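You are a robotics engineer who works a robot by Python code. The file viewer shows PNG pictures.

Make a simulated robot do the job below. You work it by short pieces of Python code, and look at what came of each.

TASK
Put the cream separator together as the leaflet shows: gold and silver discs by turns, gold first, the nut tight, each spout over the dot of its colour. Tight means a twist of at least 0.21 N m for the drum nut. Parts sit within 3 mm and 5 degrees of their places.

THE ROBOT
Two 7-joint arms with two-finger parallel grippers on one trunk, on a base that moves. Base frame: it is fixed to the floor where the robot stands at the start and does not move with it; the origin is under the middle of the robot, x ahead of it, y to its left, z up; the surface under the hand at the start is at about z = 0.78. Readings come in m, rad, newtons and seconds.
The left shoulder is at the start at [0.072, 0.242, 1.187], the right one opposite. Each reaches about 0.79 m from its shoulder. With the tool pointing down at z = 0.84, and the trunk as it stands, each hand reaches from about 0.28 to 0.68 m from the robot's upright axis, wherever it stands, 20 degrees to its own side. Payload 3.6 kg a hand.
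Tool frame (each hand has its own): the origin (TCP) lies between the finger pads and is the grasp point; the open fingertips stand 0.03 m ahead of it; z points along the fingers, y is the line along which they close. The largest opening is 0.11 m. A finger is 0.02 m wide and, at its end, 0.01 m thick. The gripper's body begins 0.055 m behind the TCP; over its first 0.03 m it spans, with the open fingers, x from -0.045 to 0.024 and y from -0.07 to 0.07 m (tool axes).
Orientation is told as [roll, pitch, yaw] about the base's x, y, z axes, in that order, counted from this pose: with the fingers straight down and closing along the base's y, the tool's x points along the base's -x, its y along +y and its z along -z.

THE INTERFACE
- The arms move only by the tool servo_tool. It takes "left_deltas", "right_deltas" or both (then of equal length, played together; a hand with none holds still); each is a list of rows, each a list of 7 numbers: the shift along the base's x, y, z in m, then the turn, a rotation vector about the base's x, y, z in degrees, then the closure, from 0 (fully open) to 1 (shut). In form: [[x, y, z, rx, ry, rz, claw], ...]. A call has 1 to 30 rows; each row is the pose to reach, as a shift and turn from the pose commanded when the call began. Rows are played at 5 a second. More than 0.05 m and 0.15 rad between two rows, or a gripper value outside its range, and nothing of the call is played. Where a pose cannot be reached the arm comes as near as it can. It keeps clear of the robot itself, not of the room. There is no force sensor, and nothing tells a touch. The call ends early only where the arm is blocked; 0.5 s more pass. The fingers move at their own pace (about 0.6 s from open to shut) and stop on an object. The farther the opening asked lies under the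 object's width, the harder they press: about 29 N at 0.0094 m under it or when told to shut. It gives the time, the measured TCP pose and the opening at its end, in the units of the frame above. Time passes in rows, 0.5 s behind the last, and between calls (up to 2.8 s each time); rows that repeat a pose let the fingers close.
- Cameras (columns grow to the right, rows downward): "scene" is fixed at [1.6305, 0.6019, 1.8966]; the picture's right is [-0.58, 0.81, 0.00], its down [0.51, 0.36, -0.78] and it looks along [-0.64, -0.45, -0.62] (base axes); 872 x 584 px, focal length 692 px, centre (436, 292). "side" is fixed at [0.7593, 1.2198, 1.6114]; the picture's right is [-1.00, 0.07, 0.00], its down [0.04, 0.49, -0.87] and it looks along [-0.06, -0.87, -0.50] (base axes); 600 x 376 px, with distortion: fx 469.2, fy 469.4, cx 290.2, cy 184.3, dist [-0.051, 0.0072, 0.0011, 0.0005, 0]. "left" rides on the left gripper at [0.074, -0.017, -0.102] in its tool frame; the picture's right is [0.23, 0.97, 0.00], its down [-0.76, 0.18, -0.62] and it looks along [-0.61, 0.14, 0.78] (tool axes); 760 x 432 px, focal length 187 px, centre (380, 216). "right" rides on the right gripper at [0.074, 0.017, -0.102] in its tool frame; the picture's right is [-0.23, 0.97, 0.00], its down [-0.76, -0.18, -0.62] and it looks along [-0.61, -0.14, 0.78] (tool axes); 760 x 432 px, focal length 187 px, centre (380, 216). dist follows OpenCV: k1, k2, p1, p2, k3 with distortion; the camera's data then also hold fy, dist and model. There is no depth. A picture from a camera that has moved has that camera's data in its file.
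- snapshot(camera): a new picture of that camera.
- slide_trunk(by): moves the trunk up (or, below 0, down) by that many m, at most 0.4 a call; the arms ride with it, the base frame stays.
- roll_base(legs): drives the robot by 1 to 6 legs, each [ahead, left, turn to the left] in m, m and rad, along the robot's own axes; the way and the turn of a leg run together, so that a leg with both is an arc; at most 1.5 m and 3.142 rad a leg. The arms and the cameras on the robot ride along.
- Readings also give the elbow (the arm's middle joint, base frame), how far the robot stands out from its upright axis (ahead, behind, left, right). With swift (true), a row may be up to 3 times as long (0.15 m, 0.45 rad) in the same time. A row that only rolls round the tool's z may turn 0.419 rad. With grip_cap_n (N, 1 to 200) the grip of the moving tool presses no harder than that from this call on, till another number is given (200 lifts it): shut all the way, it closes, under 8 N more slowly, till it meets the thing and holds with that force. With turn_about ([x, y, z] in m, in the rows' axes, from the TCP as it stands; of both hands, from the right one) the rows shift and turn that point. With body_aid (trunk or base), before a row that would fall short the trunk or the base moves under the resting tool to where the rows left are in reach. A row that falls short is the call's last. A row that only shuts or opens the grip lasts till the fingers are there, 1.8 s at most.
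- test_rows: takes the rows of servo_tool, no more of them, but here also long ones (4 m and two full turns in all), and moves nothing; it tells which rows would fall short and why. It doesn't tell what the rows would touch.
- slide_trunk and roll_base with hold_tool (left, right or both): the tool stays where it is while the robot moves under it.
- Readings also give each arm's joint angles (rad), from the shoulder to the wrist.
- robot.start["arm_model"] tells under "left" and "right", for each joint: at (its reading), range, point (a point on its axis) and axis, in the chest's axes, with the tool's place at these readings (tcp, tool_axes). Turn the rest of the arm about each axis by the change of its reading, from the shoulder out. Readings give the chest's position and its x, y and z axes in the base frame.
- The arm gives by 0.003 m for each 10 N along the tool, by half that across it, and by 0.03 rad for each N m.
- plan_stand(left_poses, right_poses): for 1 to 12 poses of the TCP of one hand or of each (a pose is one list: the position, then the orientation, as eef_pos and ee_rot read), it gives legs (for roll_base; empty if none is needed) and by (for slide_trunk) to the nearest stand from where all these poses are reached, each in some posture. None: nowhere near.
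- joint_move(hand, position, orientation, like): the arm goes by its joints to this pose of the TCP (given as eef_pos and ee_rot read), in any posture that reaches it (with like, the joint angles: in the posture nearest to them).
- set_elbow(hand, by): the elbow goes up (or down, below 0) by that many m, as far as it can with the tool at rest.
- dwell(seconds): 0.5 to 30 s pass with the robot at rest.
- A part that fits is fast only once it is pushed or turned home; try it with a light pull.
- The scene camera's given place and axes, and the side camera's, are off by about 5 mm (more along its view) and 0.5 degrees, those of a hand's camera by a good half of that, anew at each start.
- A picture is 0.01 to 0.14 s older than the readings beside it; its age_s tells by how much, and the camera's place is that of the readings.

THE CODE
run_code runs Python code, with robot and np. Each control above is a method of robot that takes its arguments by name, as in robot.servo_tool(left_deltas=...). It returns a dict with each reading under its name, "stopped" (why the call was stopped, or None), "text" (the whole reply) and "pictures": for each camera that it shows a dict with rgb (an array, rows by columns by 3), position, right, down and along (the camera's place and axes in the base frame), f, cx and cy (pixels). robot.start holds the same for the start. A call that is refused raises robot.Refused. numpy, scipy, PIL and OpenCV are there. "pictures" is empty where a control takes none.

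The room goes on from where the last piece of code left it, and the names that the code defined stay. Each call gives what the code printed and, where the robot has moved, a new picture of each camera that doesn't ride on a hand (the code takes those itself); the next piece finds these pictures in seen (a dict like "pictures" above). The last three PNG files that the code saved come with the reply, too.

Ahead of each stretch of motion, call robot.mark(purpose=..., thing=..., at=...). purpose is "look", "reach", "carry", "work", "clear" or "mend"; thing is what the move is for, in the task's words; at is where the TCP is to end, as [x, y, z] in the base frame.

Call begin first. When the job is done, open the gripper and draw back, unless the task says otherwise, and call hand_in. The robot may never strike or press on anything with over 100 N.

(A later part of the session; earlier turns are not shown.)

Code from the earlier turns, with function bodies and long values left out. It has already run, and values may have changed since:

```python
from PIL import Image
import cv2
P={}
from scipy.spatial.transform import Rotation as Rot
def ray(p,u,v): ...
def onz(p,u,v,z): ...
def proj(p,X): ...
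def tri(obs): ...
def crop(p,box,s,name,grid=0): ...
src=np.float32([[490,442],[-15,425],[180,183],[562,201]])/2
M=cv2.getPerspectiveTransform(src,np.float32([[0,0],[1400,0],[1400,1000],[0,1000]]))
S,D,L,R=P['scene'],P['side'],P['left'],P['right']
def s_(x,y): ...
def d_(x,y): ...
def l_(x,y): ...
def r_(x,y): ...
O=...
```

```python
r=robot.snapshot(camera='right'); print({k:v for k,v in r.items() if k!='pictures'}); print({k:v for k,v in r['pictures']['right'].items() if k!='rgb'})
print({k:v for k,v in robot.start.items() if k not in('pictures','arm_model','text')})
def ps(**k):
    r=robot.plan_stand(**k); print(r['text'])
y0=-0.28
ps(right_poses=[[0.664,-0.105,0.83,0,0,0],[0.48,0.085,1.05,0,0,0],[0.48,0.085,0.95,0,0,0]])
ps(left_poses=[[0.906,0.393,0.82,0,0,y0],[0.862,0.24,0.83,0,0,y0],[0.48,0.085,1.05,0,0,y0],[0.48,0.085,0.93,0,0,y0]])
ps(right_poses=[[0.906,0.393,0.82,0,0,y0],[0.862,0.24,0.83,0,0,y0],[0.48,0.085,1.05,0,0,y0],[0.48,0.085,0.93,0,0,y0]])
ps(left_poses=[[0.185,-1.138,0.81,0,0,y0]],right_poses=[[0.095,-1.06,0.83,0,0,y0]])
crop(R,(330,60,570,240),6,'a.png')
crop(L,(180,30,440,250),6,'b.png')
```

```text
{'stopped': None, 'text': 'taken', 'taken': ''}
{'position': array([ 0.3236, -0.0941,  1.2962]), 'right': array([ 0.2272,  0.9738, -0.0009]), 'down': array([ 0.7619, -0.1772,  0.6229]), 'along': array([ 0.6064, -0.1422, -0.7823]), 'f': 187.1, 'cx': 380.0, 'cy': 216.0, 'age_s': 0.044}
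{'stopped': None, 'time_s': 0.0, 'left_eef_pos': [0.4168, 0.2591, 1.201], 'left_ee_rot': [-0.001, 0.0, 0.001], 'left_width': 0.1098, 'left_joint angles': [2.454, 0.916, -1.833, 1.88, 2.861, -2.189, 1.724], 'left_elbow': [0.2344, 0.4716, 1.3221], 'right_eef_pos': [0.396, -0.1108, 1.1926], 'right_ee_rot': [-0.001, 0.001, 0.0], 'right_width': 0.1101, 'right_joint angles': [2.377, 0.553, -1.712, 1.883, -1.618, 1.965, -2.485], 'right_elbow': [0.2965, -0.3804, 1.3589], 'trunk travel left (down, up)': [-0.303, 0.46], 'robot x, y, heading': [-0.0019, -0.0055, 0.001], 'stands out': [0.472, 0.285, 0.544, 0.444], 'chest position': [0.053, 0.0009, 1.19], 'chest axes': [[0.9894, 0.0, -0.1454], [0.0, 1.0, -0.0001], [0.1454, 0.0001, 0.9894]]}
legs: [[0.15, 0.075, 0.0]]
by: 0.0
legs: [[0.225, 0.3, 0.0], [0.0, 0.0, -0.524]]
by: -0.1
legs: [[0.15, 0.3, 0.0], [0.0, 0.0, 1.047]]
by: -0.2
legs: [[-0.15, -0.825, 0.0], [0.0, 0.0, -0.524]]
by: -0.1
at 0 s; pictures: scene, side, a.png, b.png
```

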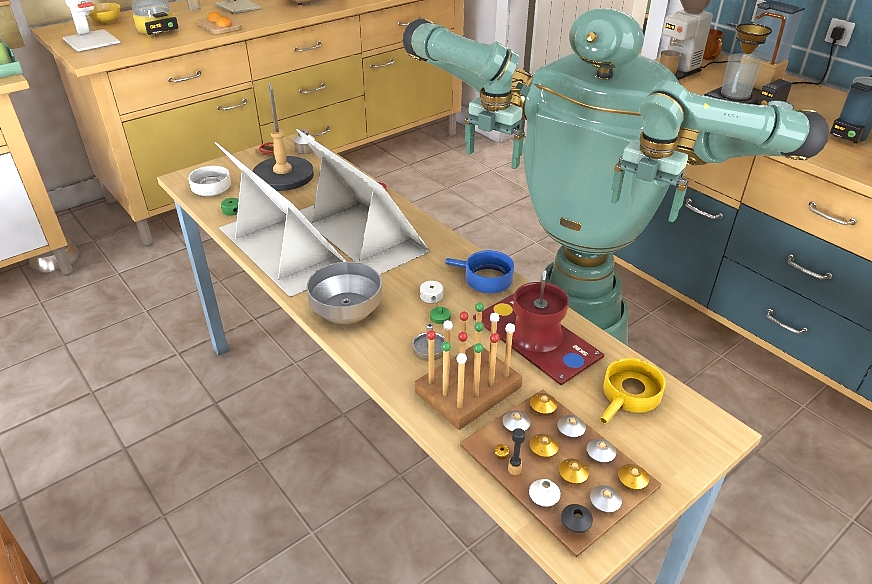

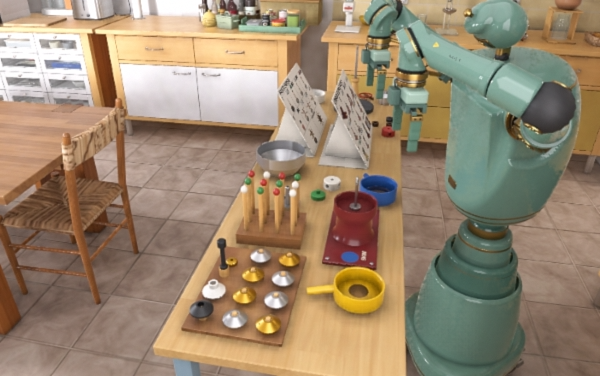

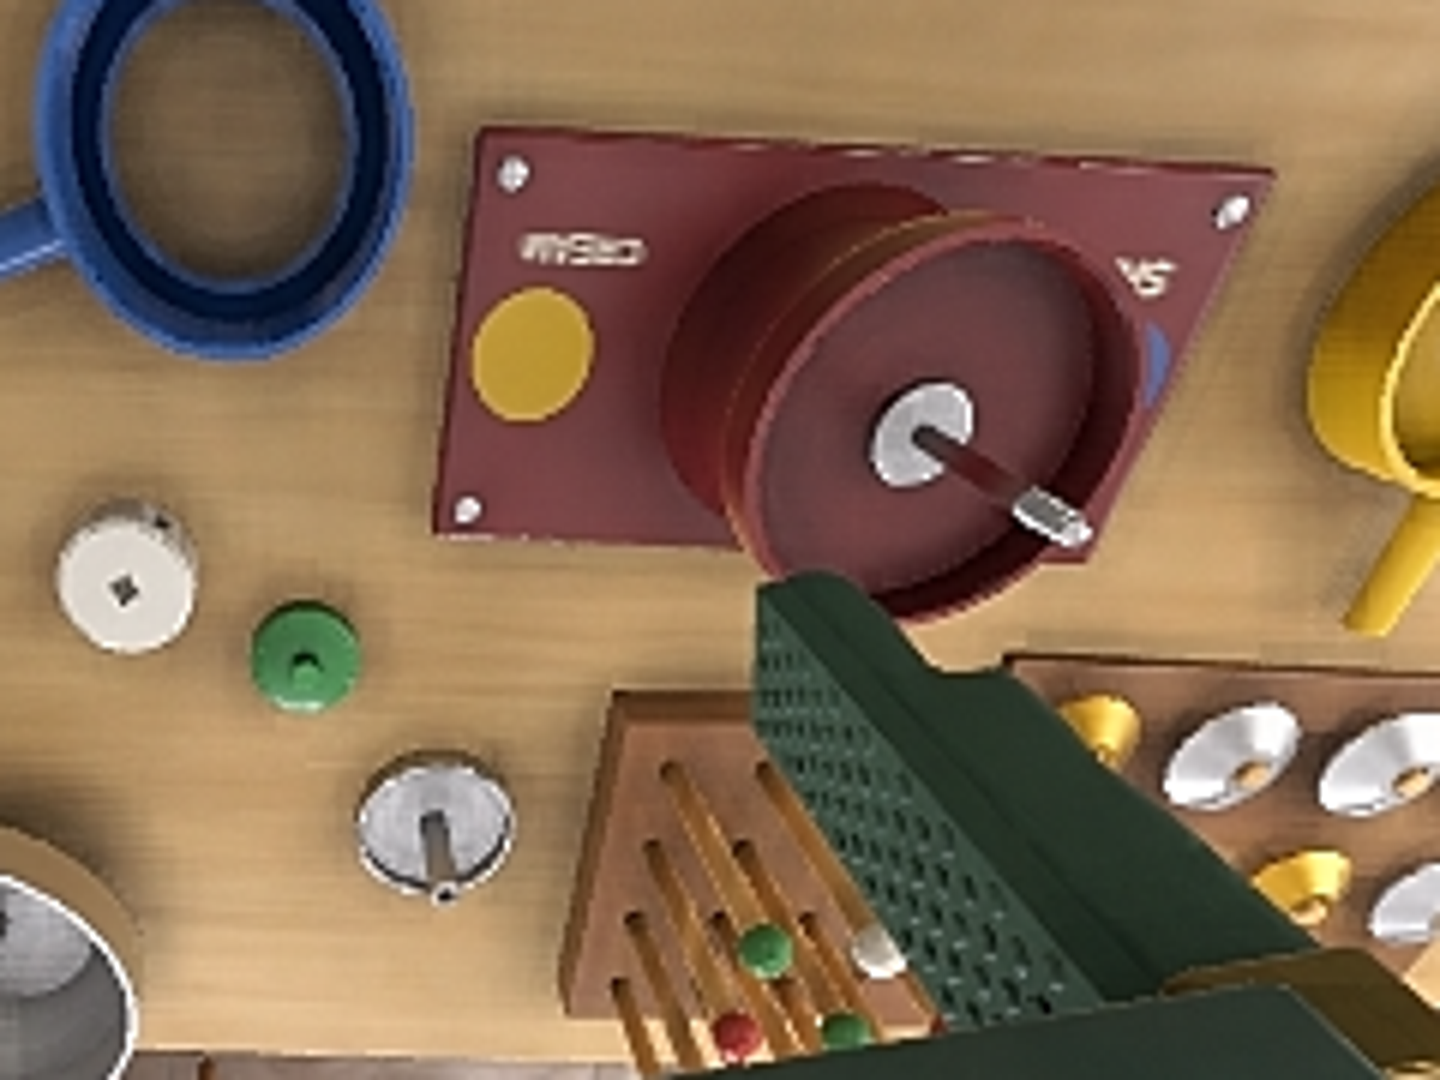

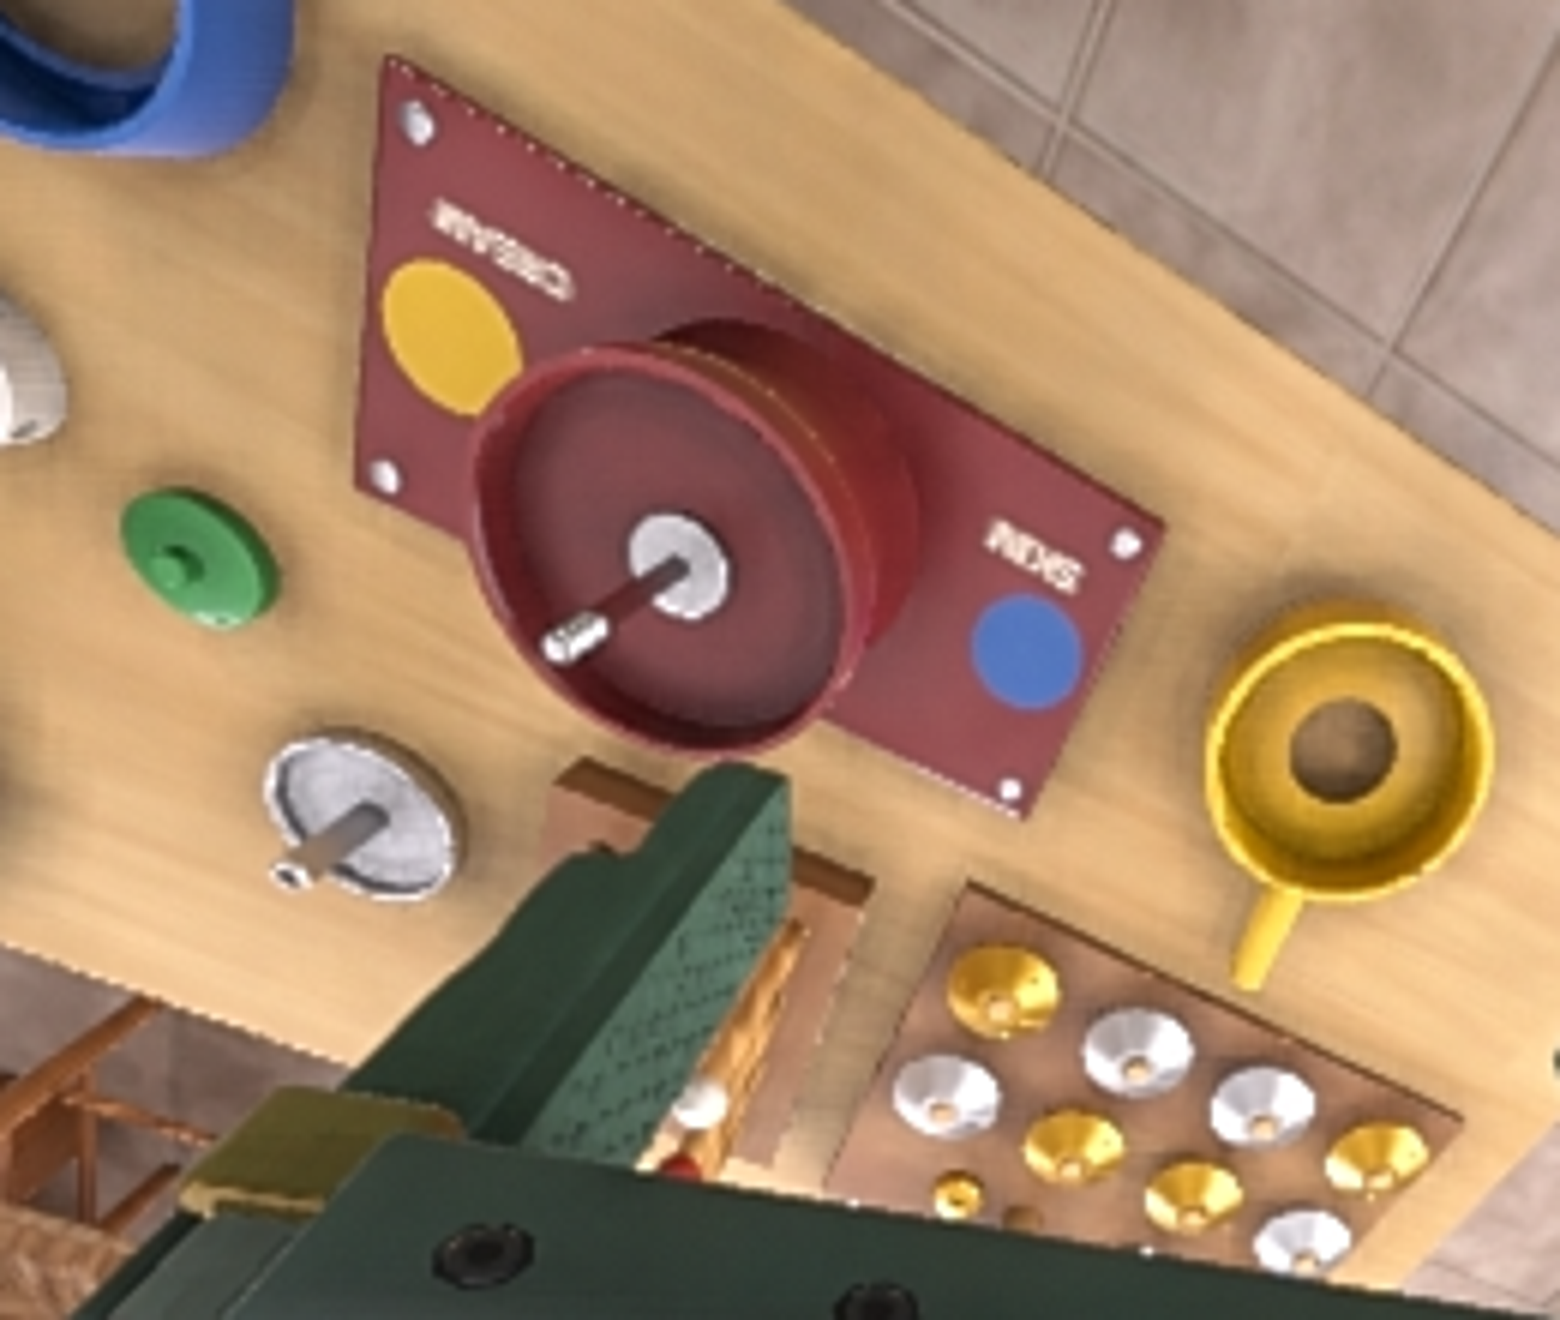

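```python
from scipy.optimize import least_squares
def s_(x,y): return ('scene',280+x/4,220+y/4)
def d_(x,y): return ('side',160+x/5,50+y/5)
def l_(x,y): return ('left',180+x/6,30+y/6)
def r_(x,y): return ('right',330+x/6,60+y/6)
def l2(x,y): return ('left',x/2,y/2)
def r2(x,y): return ('right',x/2,y/2)
O={
'spindle top':[s_(1058,205),d_(988,639),l_(555,652),r_(1078,535)],
'collar':[s_(1044,333),d_(977,780),l_(679,566),r_(922,434)],
'bluedot':[s_(1174,561),d_(948,1035),l_(1026,652)],
'yeldot':[s_(892,358),l_(453,337),r_(533,354)],
'tube top':[s_(599,424),d_(637,685),l_(289,876),r_(444,893)],
'float top':[s_(645,356),d_(793,705),l_(168,571),r_(305,672)],
'whitehub':[s_(607,267),d_(861,648),l2(330,179),r_(123,590)],
'bowlhole':[s_(263,324),l2(268,299),r2(654,432)],
'plugtop':[s_(955,850),d_(308,953)],
'nut':[s_(888,916),d_(360,1049),l_(957,1197)],
'g1':[s_(1058,712),d_(648,1020),l_(999,1010)],
's1':[s_(948,782),d_(505,1001),l_(941,1112)],
's2':[s_(1168,802),d_(616,1113),l_(1135,1070),r_(1252,775)],
'g2':[s_(1060,879),d_(466,1094),l_(1069,1166)],
's3':[s_(1290,901),d_(582,1217),l_(1262,1126),r_(1413,780)],
'g3':[s_(1180,982),d_(422,1197),l_(1192,1215)],
'g4':[s_(1419,1004),d_(541,1340),l_(1378,1177)],
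's4':[s_(1309,1093),d_(373,1314),l_(1304,1260)],
'white':[s_(1064,1055),d_(266,1163)],
'black':[s_(1191,1170),d_(206,1269)],
'tablecorner':[('scene',761,435.5),l2(991,317),r2(1452,107)],
'scr1':[s_(1126,625),d_(835,1042),l_(1010,789)],
'scr2':[s_(1267,531),d_(1057,1067),l_(1126,542),r_(1233,210)],
'scr3':[l_(417,121),r_(513,173)],
'scr4':[l_(385,476),r_(467,509)],
'gball':[s_(798,347),d_(687,634),r_(765,950)],
'rball':[s_(736,384),d_(610,627),r_(737,1032)],
'gball2':[s_(796,426),d_(596,667),r_(845,1033)],
'wball':[s_(920,431),d_(663,714),l_(700,1103)],
'leafcorner':[s_(596,124),d_(1040,590),r2(562,201)],
'leafcorner2':[d_(795,572),r2(598,351),l2(188,159)],
'traycorner':[s_(1052,678),d_(731,1030),l_(970,880),r_(1004,657)],
'traycorner2':[s_(1526,1056),d_(610,1470),l_(1464,1118)],
}
def adj(p,c):
    q=dict(p); A=np.array([p['right'],p['down'],p['along']]).T
    U,_,Vt=np.linalg.svd(A); A=U@Vt
    q['position']=p['position']+A@c[:3]; A=A@Rot.from_rotvec(c[3:6]).as_matrix()
    q['right'],q['down'],q['along']=A.T
    if len(c)>6: q['f']=p['f']*(1+c[6]); q['fy']=p.get('fy',p['f'])*(1+c[6])
    return q
cams=['scene','side','left','right']
keys=list(O)
X0=np.array([tri([(P[c],u,v) for c,u,v in O[k]])[0] for k in keys])
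def res(x,full=False):
    C={c:adj(P[c],x[6*i:6*i+6]) for i,c in enumerate(cams)}; X=x[24:].reshape(-1,3); out=[]
    for k,Xk in zip(keys,X):
        e=[(proj(C[c],Xk)[0]-[u,v]) for c,u,v in O[k]]
        if full: print(k,Xk,np.round(e,1).tolist())
        out+=list(np.ravel(e)/0.35)
    for i,s in enumerate([1,1,.6,.6]):
        out+=list(x[6*i:6*i+3]/(0.005*s))+list(x[6*i+3:6*i+6]/(0.007*s))
    return np.array(out)
sol=least_squares(res,np.r_[np.zeros(24),X0.ravel()],loss='soft_l1')
res(sol.x,True); print(sol.x[:24].reshape(4,6))
```

```text
spindle top [0.4763 0.0889 0.9846] [[0.3, -0.4], [-0.5, -0.4], [0.4, 0.2], [-0.6, -0.3]]
collar [0.4748 0.0884 0.8903] [[-0.2, 0.0], [-0.2, 0.0], [-0.0, -0.2], [0.2, -0.0]]
bluedot [0.5062 0.2004 0.7953] [[-0.0, 0.1], [0.0, -0.1], [0.0, -0.0]]
yeldot [ 0.4423 -0.025   0.7954] [[0.2, 0.0], [-0.1, 0.1], [-0.1, -0.0]]
tube top [ 0.6563 -0.0985  0.855 ] [[-0.4, 0.0], [0.2, -0.2], [0.1, -0.1], [0.3, 0.0]]
float top [ 0.548  -0.1422  0.8122] [[-0.6, -0.0], [-0.0, -0.7], [0.2, -0.5], [0.4, 0.0]]
whitehub [ 0.4907 -0.2103  0.814 ] [[-0.2, 0.2], [0.0, -0.1], [-0.2, 0.0], [0.6, -0.2]]
bowlhole [ 0.6597 -0.3527  0.8124] [[0.1, -0.0], [0.2, -0.1], [-0.5, 0.3]]
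plugtop [0.8493 0.2434 0.9022] [[0.0, 0.2], [0.1, -0.2]]
nut [0.8298 0.2027 0.8067] [[0.1, 0.1], [0.1, -0.0], [-0.2, 0.1]]
g1 [0.6751 0.2128 0.8251] [[0.1, -0.1], [-0.3, 0.0], [-0.1, -0.2]]
s1 [0.7506 0.1897 0.8244] [[0.0, 0.0], [0.0, 0.1], [-0.1, 0.1]]
s2 [0.6973 0.288  0.825 ] [[0.3, -0.2], [-0.3, 0.1], [-0.1, 0.1], [-0.2, -0.1]]
g2 [0.7731 0.2659 0.8238] [[-0.1, -0.1], [-0.1, 0.1], [0.3, -0.0]]
s3 [0.7188 0.3645 0.825 ] [[0.2, -0.9], [-0.2, 0.4], [0.0, 0.0], [-0.3, 0.1]]
g3 [0.7954 0.3424 0.8237] [[-0.1, -0.1], [-0.0, 0.2], [0.1, 0.1]]
g4 [0.7412 0.4404 0.8231] [[-0.1, -0.0], [-0.0, 0.0], [0.1, -0.0]]
s4 [0.8175 0.4186 0.8229] [[-0.1, -0.1], [0.0, 0.1], [0.1, 0.1]]
white [0.8712 0.3199 0.8321] [[0.0, 0.3], [0.2, -0.4]]
black [0.8944 0.3952 0.8346] [[0.0, 0.2], [0.1, -0.2]]
tablecorner [0.4688 0.6128 0.78  ] [[0.0, 0.1], [-0.2, -0.5], [0.1, 0.2]]
scr1 [0.5696 0.2019 0.7961] [[-0.1, 0.2], [0.1, -0.3], [0.2, -0.0]]
scr2 [0.4528 0.2346 0.7969] [[0.5, 0.0], [-0.0, -0.1], [-0.1, 0.1], [-0.2, -0.0]]
scr3 [ 0.38   -0.0259  0.7961] [[-0.0, 0.1], [-0.0, -0.1]]
scr4 [ 0.4971 -0.059   0.7962] [[0.0, -0.1], [0.0, 0.1]]
gball [0.6365 0.0197 0.9552] [[-0.1, -0.0], [0.1, 0.0], [0.0, 0.0]]
rball [0.6807 0.0093 0.9547] [[0.0, -0.1], [0.1, 0.4], [-0.1, 0.3]]
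gball2 [0.6912 0.0533 0.9545] [[-0.0, 0.1], [0.2, -0.0], [-0.0, 0.1]]
wball [0.6581 0.1089 0.955 ] [[0.3, 0.3], [0.0, -0.1], [-0.4, 0.0]]
leafcorner [ 0.3328 -0.3309  0.7886] [[0.2, -0.1], [0.1, 0.6], [-0.2, 0.3]]
leafcorner2 [ 0.5144 -0.3829  0.7863] [[-0.3, 0.1], [0.1, -0.3], [-0.1, 0.0]]
traycorner [0.6255 0.185  0.7919] [[-0.4, -0.1], [0.0, 0.5], [-0.9, 0.3], [1.3, -0.4]]
traycorner2 [0.7129 0.489  0.7901] [[-0.2, -0.1], [0.1, 0.1], [0.3, 0.2]]
[[-0.0001  0.0011 -0.003   0.0072  0.0061 -0.0003]
 [ 0.0032  0.0001  0.0039  0.005   0.007  -0.    ]
 [ 0.0006  0.0011 -0.0028 -0.0014 -0.0005 -0.0016]
 [ 0.     -0.0006  0.0028 -0.001   0.0016  0.0024]]
at 0 s; pictures: none, as the robot has not moved
```

```python
CAL={c:sol.x[6*i:6*i+6].copy() for i,c in enumerate(cams)}
PT={k:sol.x[24+3*i:27+3*i].copy() for i,k in enumerate(keys)}
P0=dict(P); O0=dict(O)
R0=np.diag([-1.,1,-1])
def Rt(rpy): return Rot.from_euler('xyz',rpy).as_matrix()@R0
AM=robot.start['arm_model']
def fk(h,q):
    m=AM[h]; Rm=np.eye(3); t=np.zeros(3); pts=[];axs=[]
    for i in range(7):
        a=np.array(m['axis'][i]); a=a/np.linalg.norm(a); p=np.array(m['point'][i])
        pts.append(Rm@p+t); axs.append(Rm@a)
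        Ri=Rot.from_rotvec(a*(q[i]-m['at'][i])).as_matrix()
        t=Rm@(p-Ri@p)+t; Rm=Rm@Ri
    return Rm@np.array(m['tcp'])+t, Rm@np.array(m['tool_axes']).T, np.array(pts),np.array(axs)
def ik(h,pos,Rw,chest,q0=None,it=150):
    cp,cA=chest; pc=cA.T@(np.array(pos)-cp); Rc=cA.T@Rw
    rng=np.array(AM[h]['range']); q=np.array(AM[h]['at'] if q0 is None else q0,float)
    for _ in range(it):
        p,Rr,pts,axs=fk(h,q); e=np.r_[pc-p,0.3*Rot.from_matrix(Rc@Rr.T).as_rotvec()]
        if np.linalg.norm(e)<2e-4: break
        J=np.r_[np.cross(axs,p-pts).T,0.3*axs.T]
        w=np.ones(7)
        for _ in range(3):
            Jw=J*w; dq=w*(Jw.T@np.linalg.solve(Jw@Jw.T+1e-3*np.eye(6),e))
            bad=((q+dq<rng[:,0])&(q<=rng[:,0]+1e-6))|((q+dq>rng[:,1])&(q>=rng[:,1]-1e-6))
            if not bad.any(): break
            w[bad]=0
        q=np.clip(q+dq*min(1,0.2/np.abs(dq).max()),rng[:,0],rng[:,1])
    return q,np.linalg.norm(e),cp+cA@pts[3]
def chest_at(x,y,hd,z=1.19,pitch=0.146,fw=0.055):
    Rz=Rot.from_euler('z',hd).as_matrix()
    return np.array([x,y,0])+Rz@[fw,0,z], Rz@Rot.from_euler('y',pitch).as_matrix()
ch=(np.array(robot.start['chest position']),np.array(robot.start['chest axes']).T)
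for yaw in [-.6,-.28,0,.3,.6]:
  for pos in [[0.656,-0.0985,0.845],[0.4755,0.0886,1.07],[0.4755,0.0886,.95]]:
    q,e,el=ik('right',pos,Rt([0,0,yaw]),ch); print(yaw,pos,q.round(2),round(e,4),el)
print(robot.test_rows(right_deltas=[[0.26,0.012,-0.25,0,0,0,0.5],[0.26,0.012,-0.3476,0,0,0,0.5]])['text'])
print(robot.test_rows(right_deltas=[[0.08,0.2,-0.12,0,0,0,0.5],[0.08,0.2,-0.24,0,0,0,0.5]])['text'])
```

```text
-0.6 [0.656, -0.0985, 0.845] [ 1.49 -0.14 -1.9   0.19 -1.76  1.51 -2.64] 0.0146 [ 0.3671 -0.169   1.1097]
-0.6 [0.4755, 0.0886, 1.07] [ 2.04 -0.11 -1.78  1.22 -1.72  1.76 -1.81] 0.0002 [ 0.3649 -0.1784  1.28  ]
-0.6 [0.4755, 0.0886, 0.95] [ 1.81 -0.12 -1.86  1.24 -1.85  1.57 -1.69] 0.0001 [ 0.3781 -0.176   1.2064]
-0.28 [0.656, -0.0985, 0.845] [ 1.49 -0.14 -1.91  0.19 -1.75  1.51 -2.96] 0.0146 [ 0.3671 -0.169   1.1097]
-0.28 [0.4755, 0.0886, 1.07] [ 2.05 -0.11 -1.79  1.22 -1.71  1.75 -2.13] 0.0001 [ 0.3644 -0.1779  1.2813]
-0.28 [0.4755, 0.0886, 0.95] [ 1.81 -0.12 -1.87  1.24 -1.83  1.56 -2.  ] 0.0 [ 0.3778 -0.1751  1.2087]
0 [0.656, -0.0985, 0.845] [ 1.58 -0.02 -2.11  0.52 -1.57  1.37 -3.  ] 0.0224 [ 0.3789 -0.2085  1.1319]
0 [0.4755, 0.0886, 1.07] [ 2.05 -0.11 -1.79  1.22 -1.7   1.75 -2.41] 0.0 [ 0.364  -0.1777  1.2823]
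0 [0.4755, 0.0886, 0.95] [ 1.82 -0.12 -1.88  1.24 -1.82  1.55 -2.28] 0.0002 [ 0.3776 -0.1747  1.2106]
0.3 [0.656, -0.0985, 0.845] [ 1.68  0.07 -2.19  0.84 -1.57  1.2  -3.  ] 0.0471 [ 0.3842 -0.2405  1.1583]
0.3 [0.4755, 0.0886, 1.07] [ 2.06 -0.11 -1.8   1.22 -1.7   1.74 -2.71] 0.0001 [ 0.3637 -0.1775  1.2832]
0.3 [0.4755, 0.0886, 0.95] [ 1.83 -0.13 -1.89  1.24 -1.8   1.54 -2.58] 0.0002 [ 0.3773 -0.1742  1.2122]
0.6 [0.656, -0.0985, 0.845] [ 1.8   0.08 -2.39  1.07 -1.47  0.96 -3.  ] 0.0782 [ 0.3847 -0.2605  1.1772]
0.6 [0.4755, 0.0886, 1.07] [ 2.11 -0.13 -1.88  1.22 -1.57  1.66 -3.  ] 0.0008 [ 0.3577 -0.1738  1.2976]
0.6 [0.4755, 0.0886, 0.95] [ 1.83 -0.13 -1.9   1.24 -1.79  1.53 -2.88] 0.0002 [ 0.3771 -0.1737  1.2137]
right hand would fall short: row 1, 2 (row 1: joint 7 at its end (1 is at the shoulder); short by 0.031 m and 0.0 rad; the last pose is in reach with the trunk moved by -0.15 m; with body_aid the robot looks for a place from which the rows are in reach)
every row is in reach
at 0 s; pictures: scene, side
```

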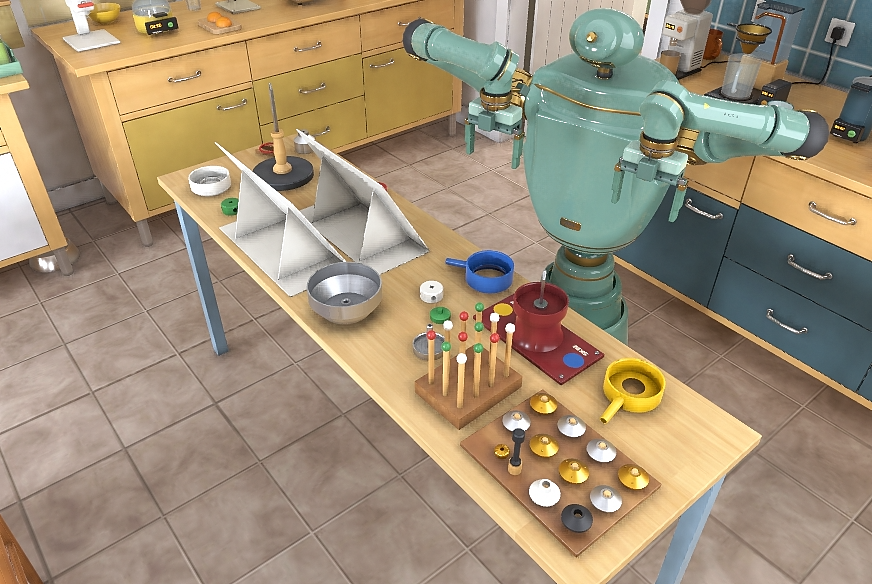

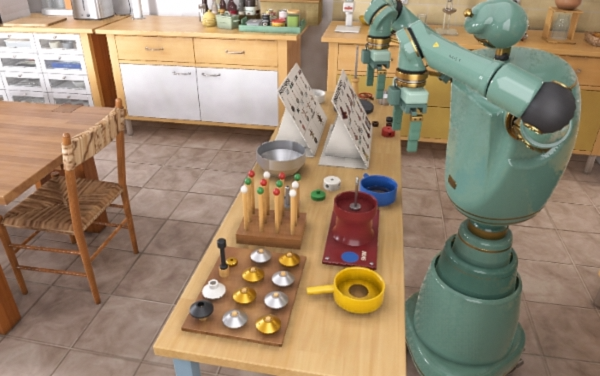

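```python
def cam(c,p): return adj(p,CAL[c])
S=cam('scene',P0['scene']);D=cam('side',P0['side']);L=cam('left',P0['left']);R=cam('right',P0['right'])
print('plate',tri([(S,571,224),(D,451,181)]))
def ony(p,u,v,y):
    o,d=ray(p,u,v); return o+d*(y-o[1])/d[1]
crop(D,(380,60,600,376),4,'a.png')
for uv in [(450,110),(448,150),(447,180),(452,200),(467,218),(459,240),(435,262),(425,285),(405,310),(540,230),(578,120),(570,170),(545,207)]: print(uv,ony(D,*uv,0))
print('corner far side',onz(S,157.5,178,0.782), onz(D,153,347,0.782))
print('leg',onz(S,218,353,0),onz(S,722,478,0.75))
crop(S,(480,0,872,400),3,'b.png')
```

```text
plate (array([0.1606, 0.0059, 0.9139]), [array([ 0. , -0.2]), array([-0.1,  0.2])])
(450, 110) [0.2011 0.     1.1438]
(448, 150) [0.1856 0.     1.0177]
(447, 180) [0.1711 0.     0.9152]
(452, 200) [0.1419 0.     0.8417]
(467, 218) [0.0782 0.     0.7703]
(459, 240) [0.0888 0.     0.6828]
(435, 262) [0.1575 0.     0.594 ]
(425, 285) [0.1774 0.     0.4923]
(405, 310) [0.2348 0.     0.3771]
(540, 230) [-0.1933  0.      0.7075]
(578, 120) [-0.2042  0.      1.105 ]
(570, 170) [-0.231   0.      0.9356]
(545, 207) [-0.1848  0.      0.7999]
corner far side [ 0.5028 -1.3101  0.782 ] [1.0007 0.4698 0.782 ]
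leg [ 0.477  -1.2651  0.    ] [0.5954 0.579  0.75  ]
at 0 s; pictures: a.png, b.png
```

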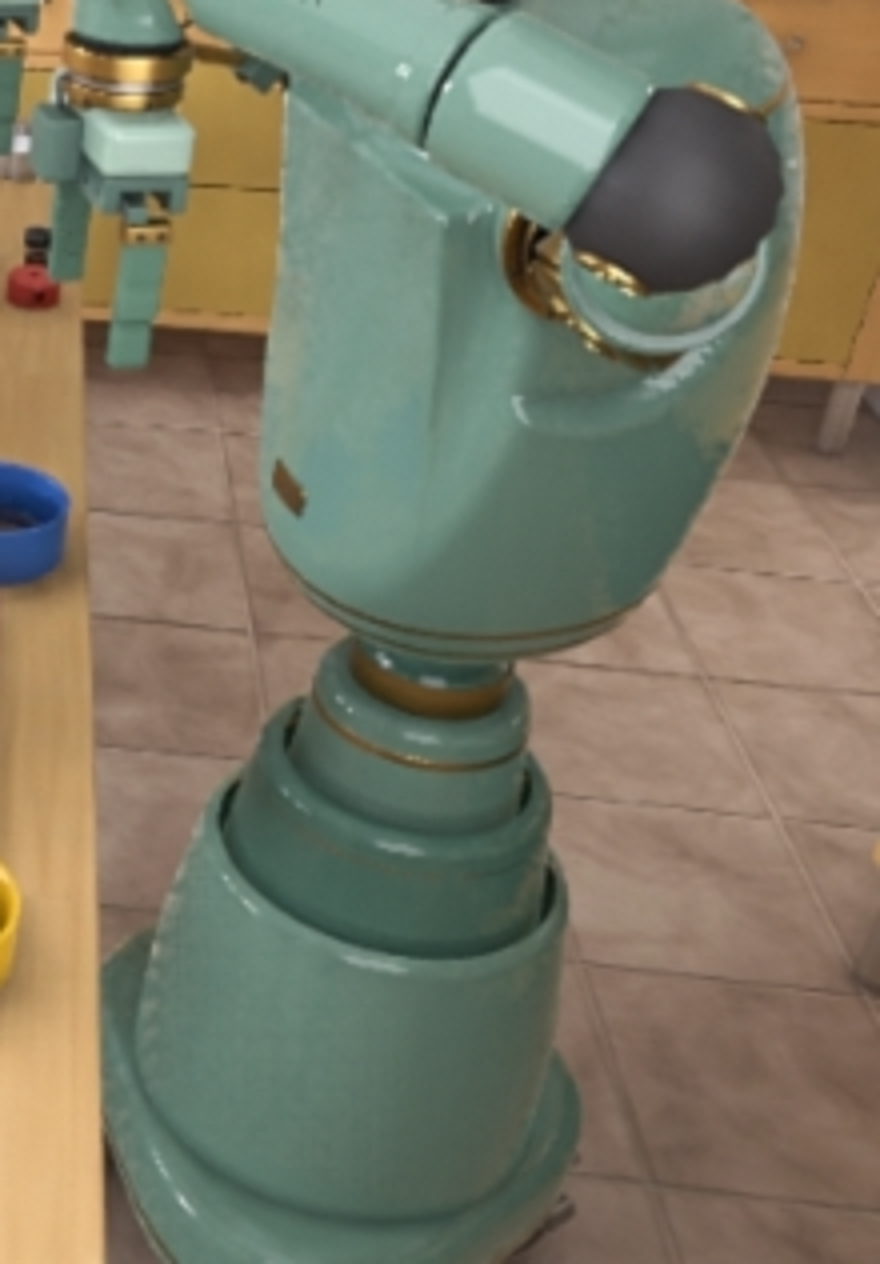

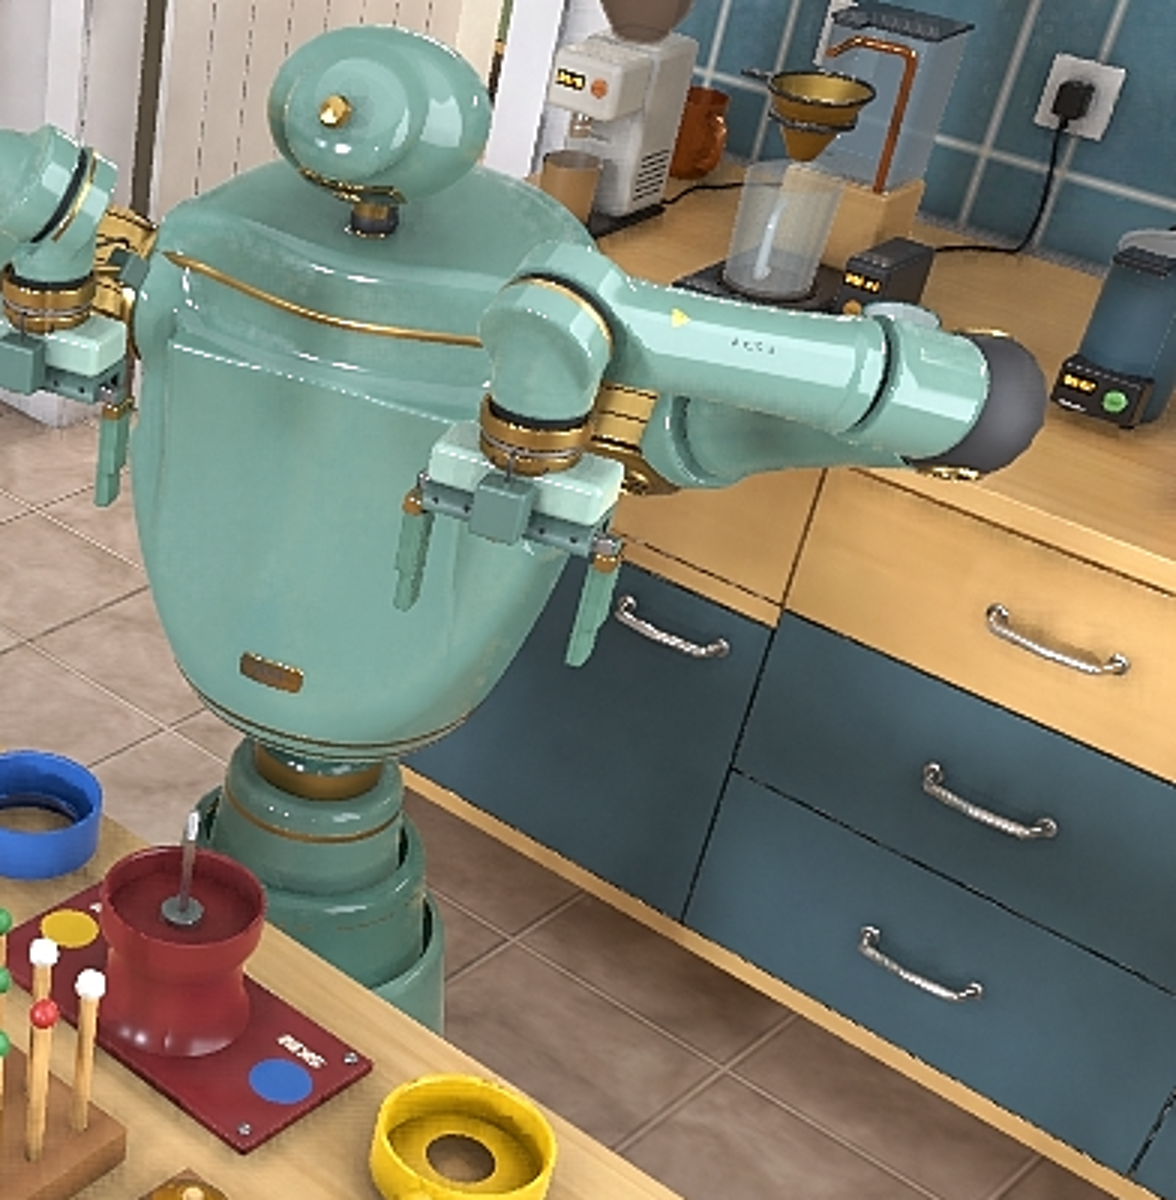

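```python
from scipy.spatial.transform import Slerp
ST=dict(robot.start); CMD={}; CL={'left':0.,'right':0.}; LOG=[]
def meas(h): return np.array(ST[h+'_eef_pos']),Rt(ST[h+'_ee_rot'])
def sync(hs=('left','right')):
    for h in hs: CMD[h]=meas(h)
sync()
def upd(r):
    for k,v in r.items():
        if k not in('pictures',): ST[k]=v
    if r.get('stopped'): print('STOPPED:',r['stopped'])
def show(hs=('left','right')):
    for h in hs:
        print(h,ST[h+'_eef_pos'],ST[h+'_ee_rot'],'w',ST[h+'_width'],'err mm',np.round((meas(h)[0]-CMD[h][0])*1e3,1),'q',ST[h+'_joint angles'])
def chest(): return np.array(ST['chest position']),np.array(ST['chest axes']).T
def cw(w): return float(np.clip(1-w/0.11,0,1))
def asR(o): 
    o=np.array(o,float)
    return Rt([0,0,float(o)]) if o.ndim==0 else (Rt(o) if o.ndim==1 else o)
def plan(h,wps,v=0.04,w=0.13,blend=0.04,vend=None,n=None,start=None):
    """wps: (pos, orientation or None, closure or None). Smooth path -> list of (pos,R,claw)."""
    p,Rc=CMD[h] if start is None else start[:2]; c=CL[h] if start is None else start[2]
    K=[(np.array(p),Rc,c)]
    for wp in wps:
        wp=list(wp)+[None]*(3-len(wp))
        K.append((K[-1][0] if wp[0] is None else np.array(wp[0],float),K[-1][1] if wp[1] is None else asR(wp[1]),K[-1][2] if wp[2] is None else wp[2]))
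    def lerp(a,b,t):
        return (a[0]+(b[0]-a[0])*t,Rot.from_rotvec(Rot.from_matrix(b[1]@a[1].T).as_rotvec()*t).as_matrix()@a[1],a[2]+(b[2]-a[2])*t)
    def cost(a,b): return max(np.linalg.norm(b[0]-a[0])/v,Rot.from_matrix(b[1]@a[1].T).magnitude()/w,1e-6)
    pts=[K[0]]; cur=K[0]
    for i in range(1,len(K)):
        if i<len(K)-1:
            d0=np.linalg.norm(K[i][0]-K[i-1][0])+1e-9; d1=np.linalg.norm(K[i+1][0]-K[i][0])+1e-9
            A=lerp(K[i],K[i-1],min(.5,blend/d0)); B=lerp(K[i],K[i+1],min(.5,blend/d1))
            pts+=[lerp(cur,A,t) for t in np.linspace(0,1,9)[1:]]
            pts+=[lerp(lerp(A,K[i],t),lerp(K[i],B,t),t) for t in np.linspace(0,1,9)[1:]]; cur=B
        else: pts+=[lerp(cur,K[i],t) for t in np.linspace(0,1,9)[1:]]
    s=np.r_[0,np.cumsum([cost(a,b) for a,b in zip(pts,pts[1:])])]; T=s[-1]
    if n is None: n=max(2,int(np.ceil(T+1.5)))
    wt=np.minimum(1,np.minimum((np.arange(n)+1)/2.2,(n-np.arange(n))/3.0)); 
    ss=np.cumsum(wt)/wt.sum()*T; out=[]
    for x in ss:
        j=min(np.searchsorted(s,x-1e-12),len(s)-1); j=max(j,1)
        out.append(lerp(pts[j-1],pts[j],float(np.clip((x-s[j-1])/(s[j]-s[j-1]),0,1))))
    return out
def torows(h,poses):
    p,Rc=CMD[h]
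    return [[*map(float,a-p),*map(float,np.degrees(Rot.from_matrix(b@Rc.T).as_rotvec())),float(np.clip(c,0,1))] for a,b,c in poses]
def play(paths,test=False,**kw):
    n=max(len(x) for x in paths.values())
    paths={h:x+[x[-1]]*(n-len(x)) for h,x in paths.items()}
    if test:
        idx=np.unique(np.linspace(0,n-1,min(n,30)).round().astype(int))
        t=robot.test_rows(**{h+'_deltas':torows(h,[x[i] for i in idx]) for h,x in paths.items()})['text']; print('test:',t); return 'every row' in t
    for i in range(0,n,30):
        r=robot.servo_tool(**{h+'_deltas':torows(h,x[i:i+30]) for h,x in paths.items()},**kw); upd(r)
        for h,x in paths.items(): CMD[h]=x[i:i+30][-1][:2]; CL[h]=x[i:i+30][-1][2]
        if r.get('stopped') or 'short' in r['text']:
            print(r['text']); sync(list(paths)); raise RuntimeError('move ended early')
    return r
def go(h,wps,test=True,kw={},**k):
    pl={h:plan(h,wps,**k)}
    if test:
        t=robot.test_rows(**{h+'_deltas':torows(h,pl[h][:30])})['text']
        if 'every row' not in t: print(t); raise RuntimeError('not in reach')
    return play(pl,**kw)
def grip(h,c,n=3,**kw):
    return play({h:[(CMD[h][0],CMD[h][1],c)]*n},**kw)
SH=[]
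def snap(c,k=3):
    ps_=[robot.snapshot(camera=c)['pictures'][c] for _ in range(k)]
    p=dict(ps_[-1]); p['rgb']=np.mean([q['rgb'] for q in ps_],0).round().astype(np.uint8)
    p['name']=c; p['id']=len(SH)
    if c in('left','right'): p['tcp']=meas(c); p['cmd']=CMD[c]; p['w']=ST[c+'_width']
    SH.append(p); return p
def C(p): return adj(p,CAL[p['name']])
for c in cams:
    P0[c]['name']=c; P0[c]['id']=len(SH)
    if c in('left','right'): P0[c]['tcp']=meas(c); P0[c]['cmd']=CMD[c]
    SH.append(P0[c])
robot.mark(purpose='reach',thing='drum bottom',at=[0.656,-0.0985,0.845])
r=robot.slide_trunk(by=-0.12); upd(r); print(r['text']); sync()
```

```text
time_s: 2.0
left_eef_pos: [0.4381, 0.258, 1.0623]
left_ee_rot: [0.001, 0.053, 0.001]
left_width: 0.1098
left_joint angles: [2.843, 0.88, -2.19, 1.969, 2.859, -1.944, 1.524]
left_elbow: [0.2492, 0.4661, 1.2397]
right_eef_pos: [0.3948, -0.1122, 1.074]
right_ee_rot: [0.001, -0.001, 0.0]
right_width: 0.1101
right_joint angles: [2.426, 0.595, -1.525, 2.032, -1.67, 2.066, -2.36]
right_elbow: [0.3452, -0.392, 1.2145]
trunk travel left (down, up): [-0.183, 0.58]
robot x, y, heading: [-0.002, -0.0055, 0.001]
stands out: [0.503, 0.285, 0.543, 0.453]
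chest position: [0.0977, 0.0005, 1.0696]
chest axes: [[0.9626, 0.0, -0.271], [0.0, 1.0, -0.0001], [0.271, 0.0001, 0.9626]]
the left hand was carried 0.02 m aside
at 2 s; pictures: scene, side
```

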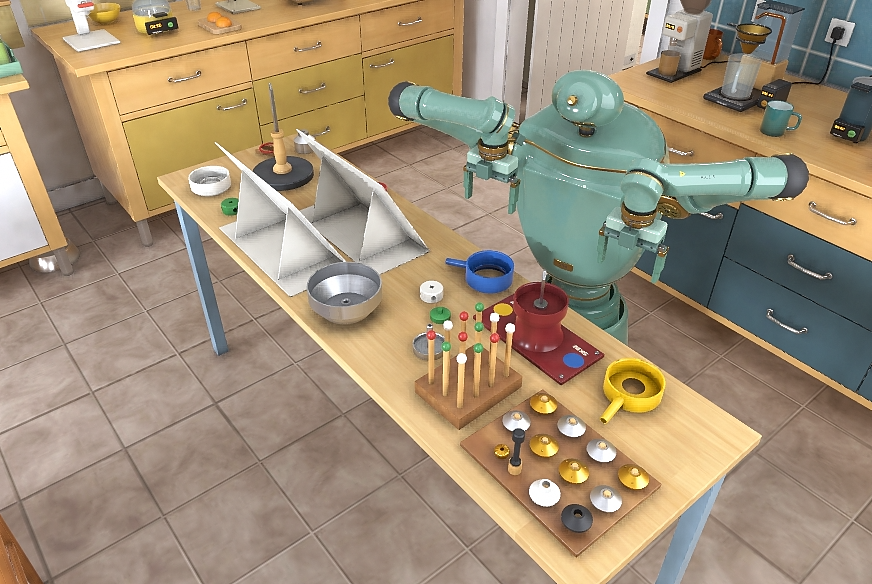

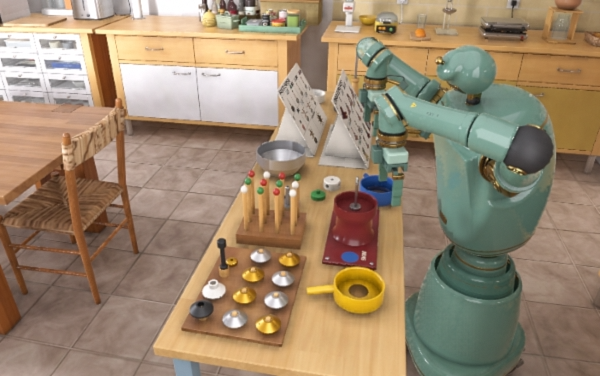

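```python
L1=snap('left');R1=snap('right')
def camtool(p):
    t,Rm=p['tcp']; A=np.array([p['right'],p['down'],p['along']]).T
    return Rm.T@(p['position']-t), Rot.from_matrix(Rm.T@A).as_rotvec()
for p in [P0['left'],L1,P0['right'],R1]: print(p['name'],*camtool(p))
go('right',[([0.60,-0.105,1.03],-0.4,0.3),([0.654,-0.099,0.93],-0.5,cw(0.05))],blend=0.08)
show(['right'])
R2=snap('right'); print(*camtool(R2))
crop(L1,(0,0,760,432),2,'a.png');crop(R1,(0,0,760,432),2,'b.png');crop(R2,(0,0,760,432),2,'c.png')
```

```text
left [ 0.0722 -0.0182 -0.104 ] [-0.5686 -0.4498  1.2876]
left [ 0.0737 -0.0173 -0.1024] [-0.5663 -0.4498  1.2888]
right [ 0.0725  0.0166 -0.1035] [-0.4788 -0.6029  1.7236]
right [ 0.0734  0.0181 -0.1021] [-0.4792 -0.6013  1.7232]
right [0.6569, -0.0969, 0.9285] [-0.001, 0.004, -0.497] w 0.0499 err mm [ 2.9  2.1 -1.5] q [2.058, 0.182, -1.817, 0.949, -1.862, 1.852, -2.498]
[ 0.0739  0.0173 -0.1024] [-0.4808 -0.601   1.7246]
at 5 s; pictures: scene, side, a.png, b.png, c.png
```

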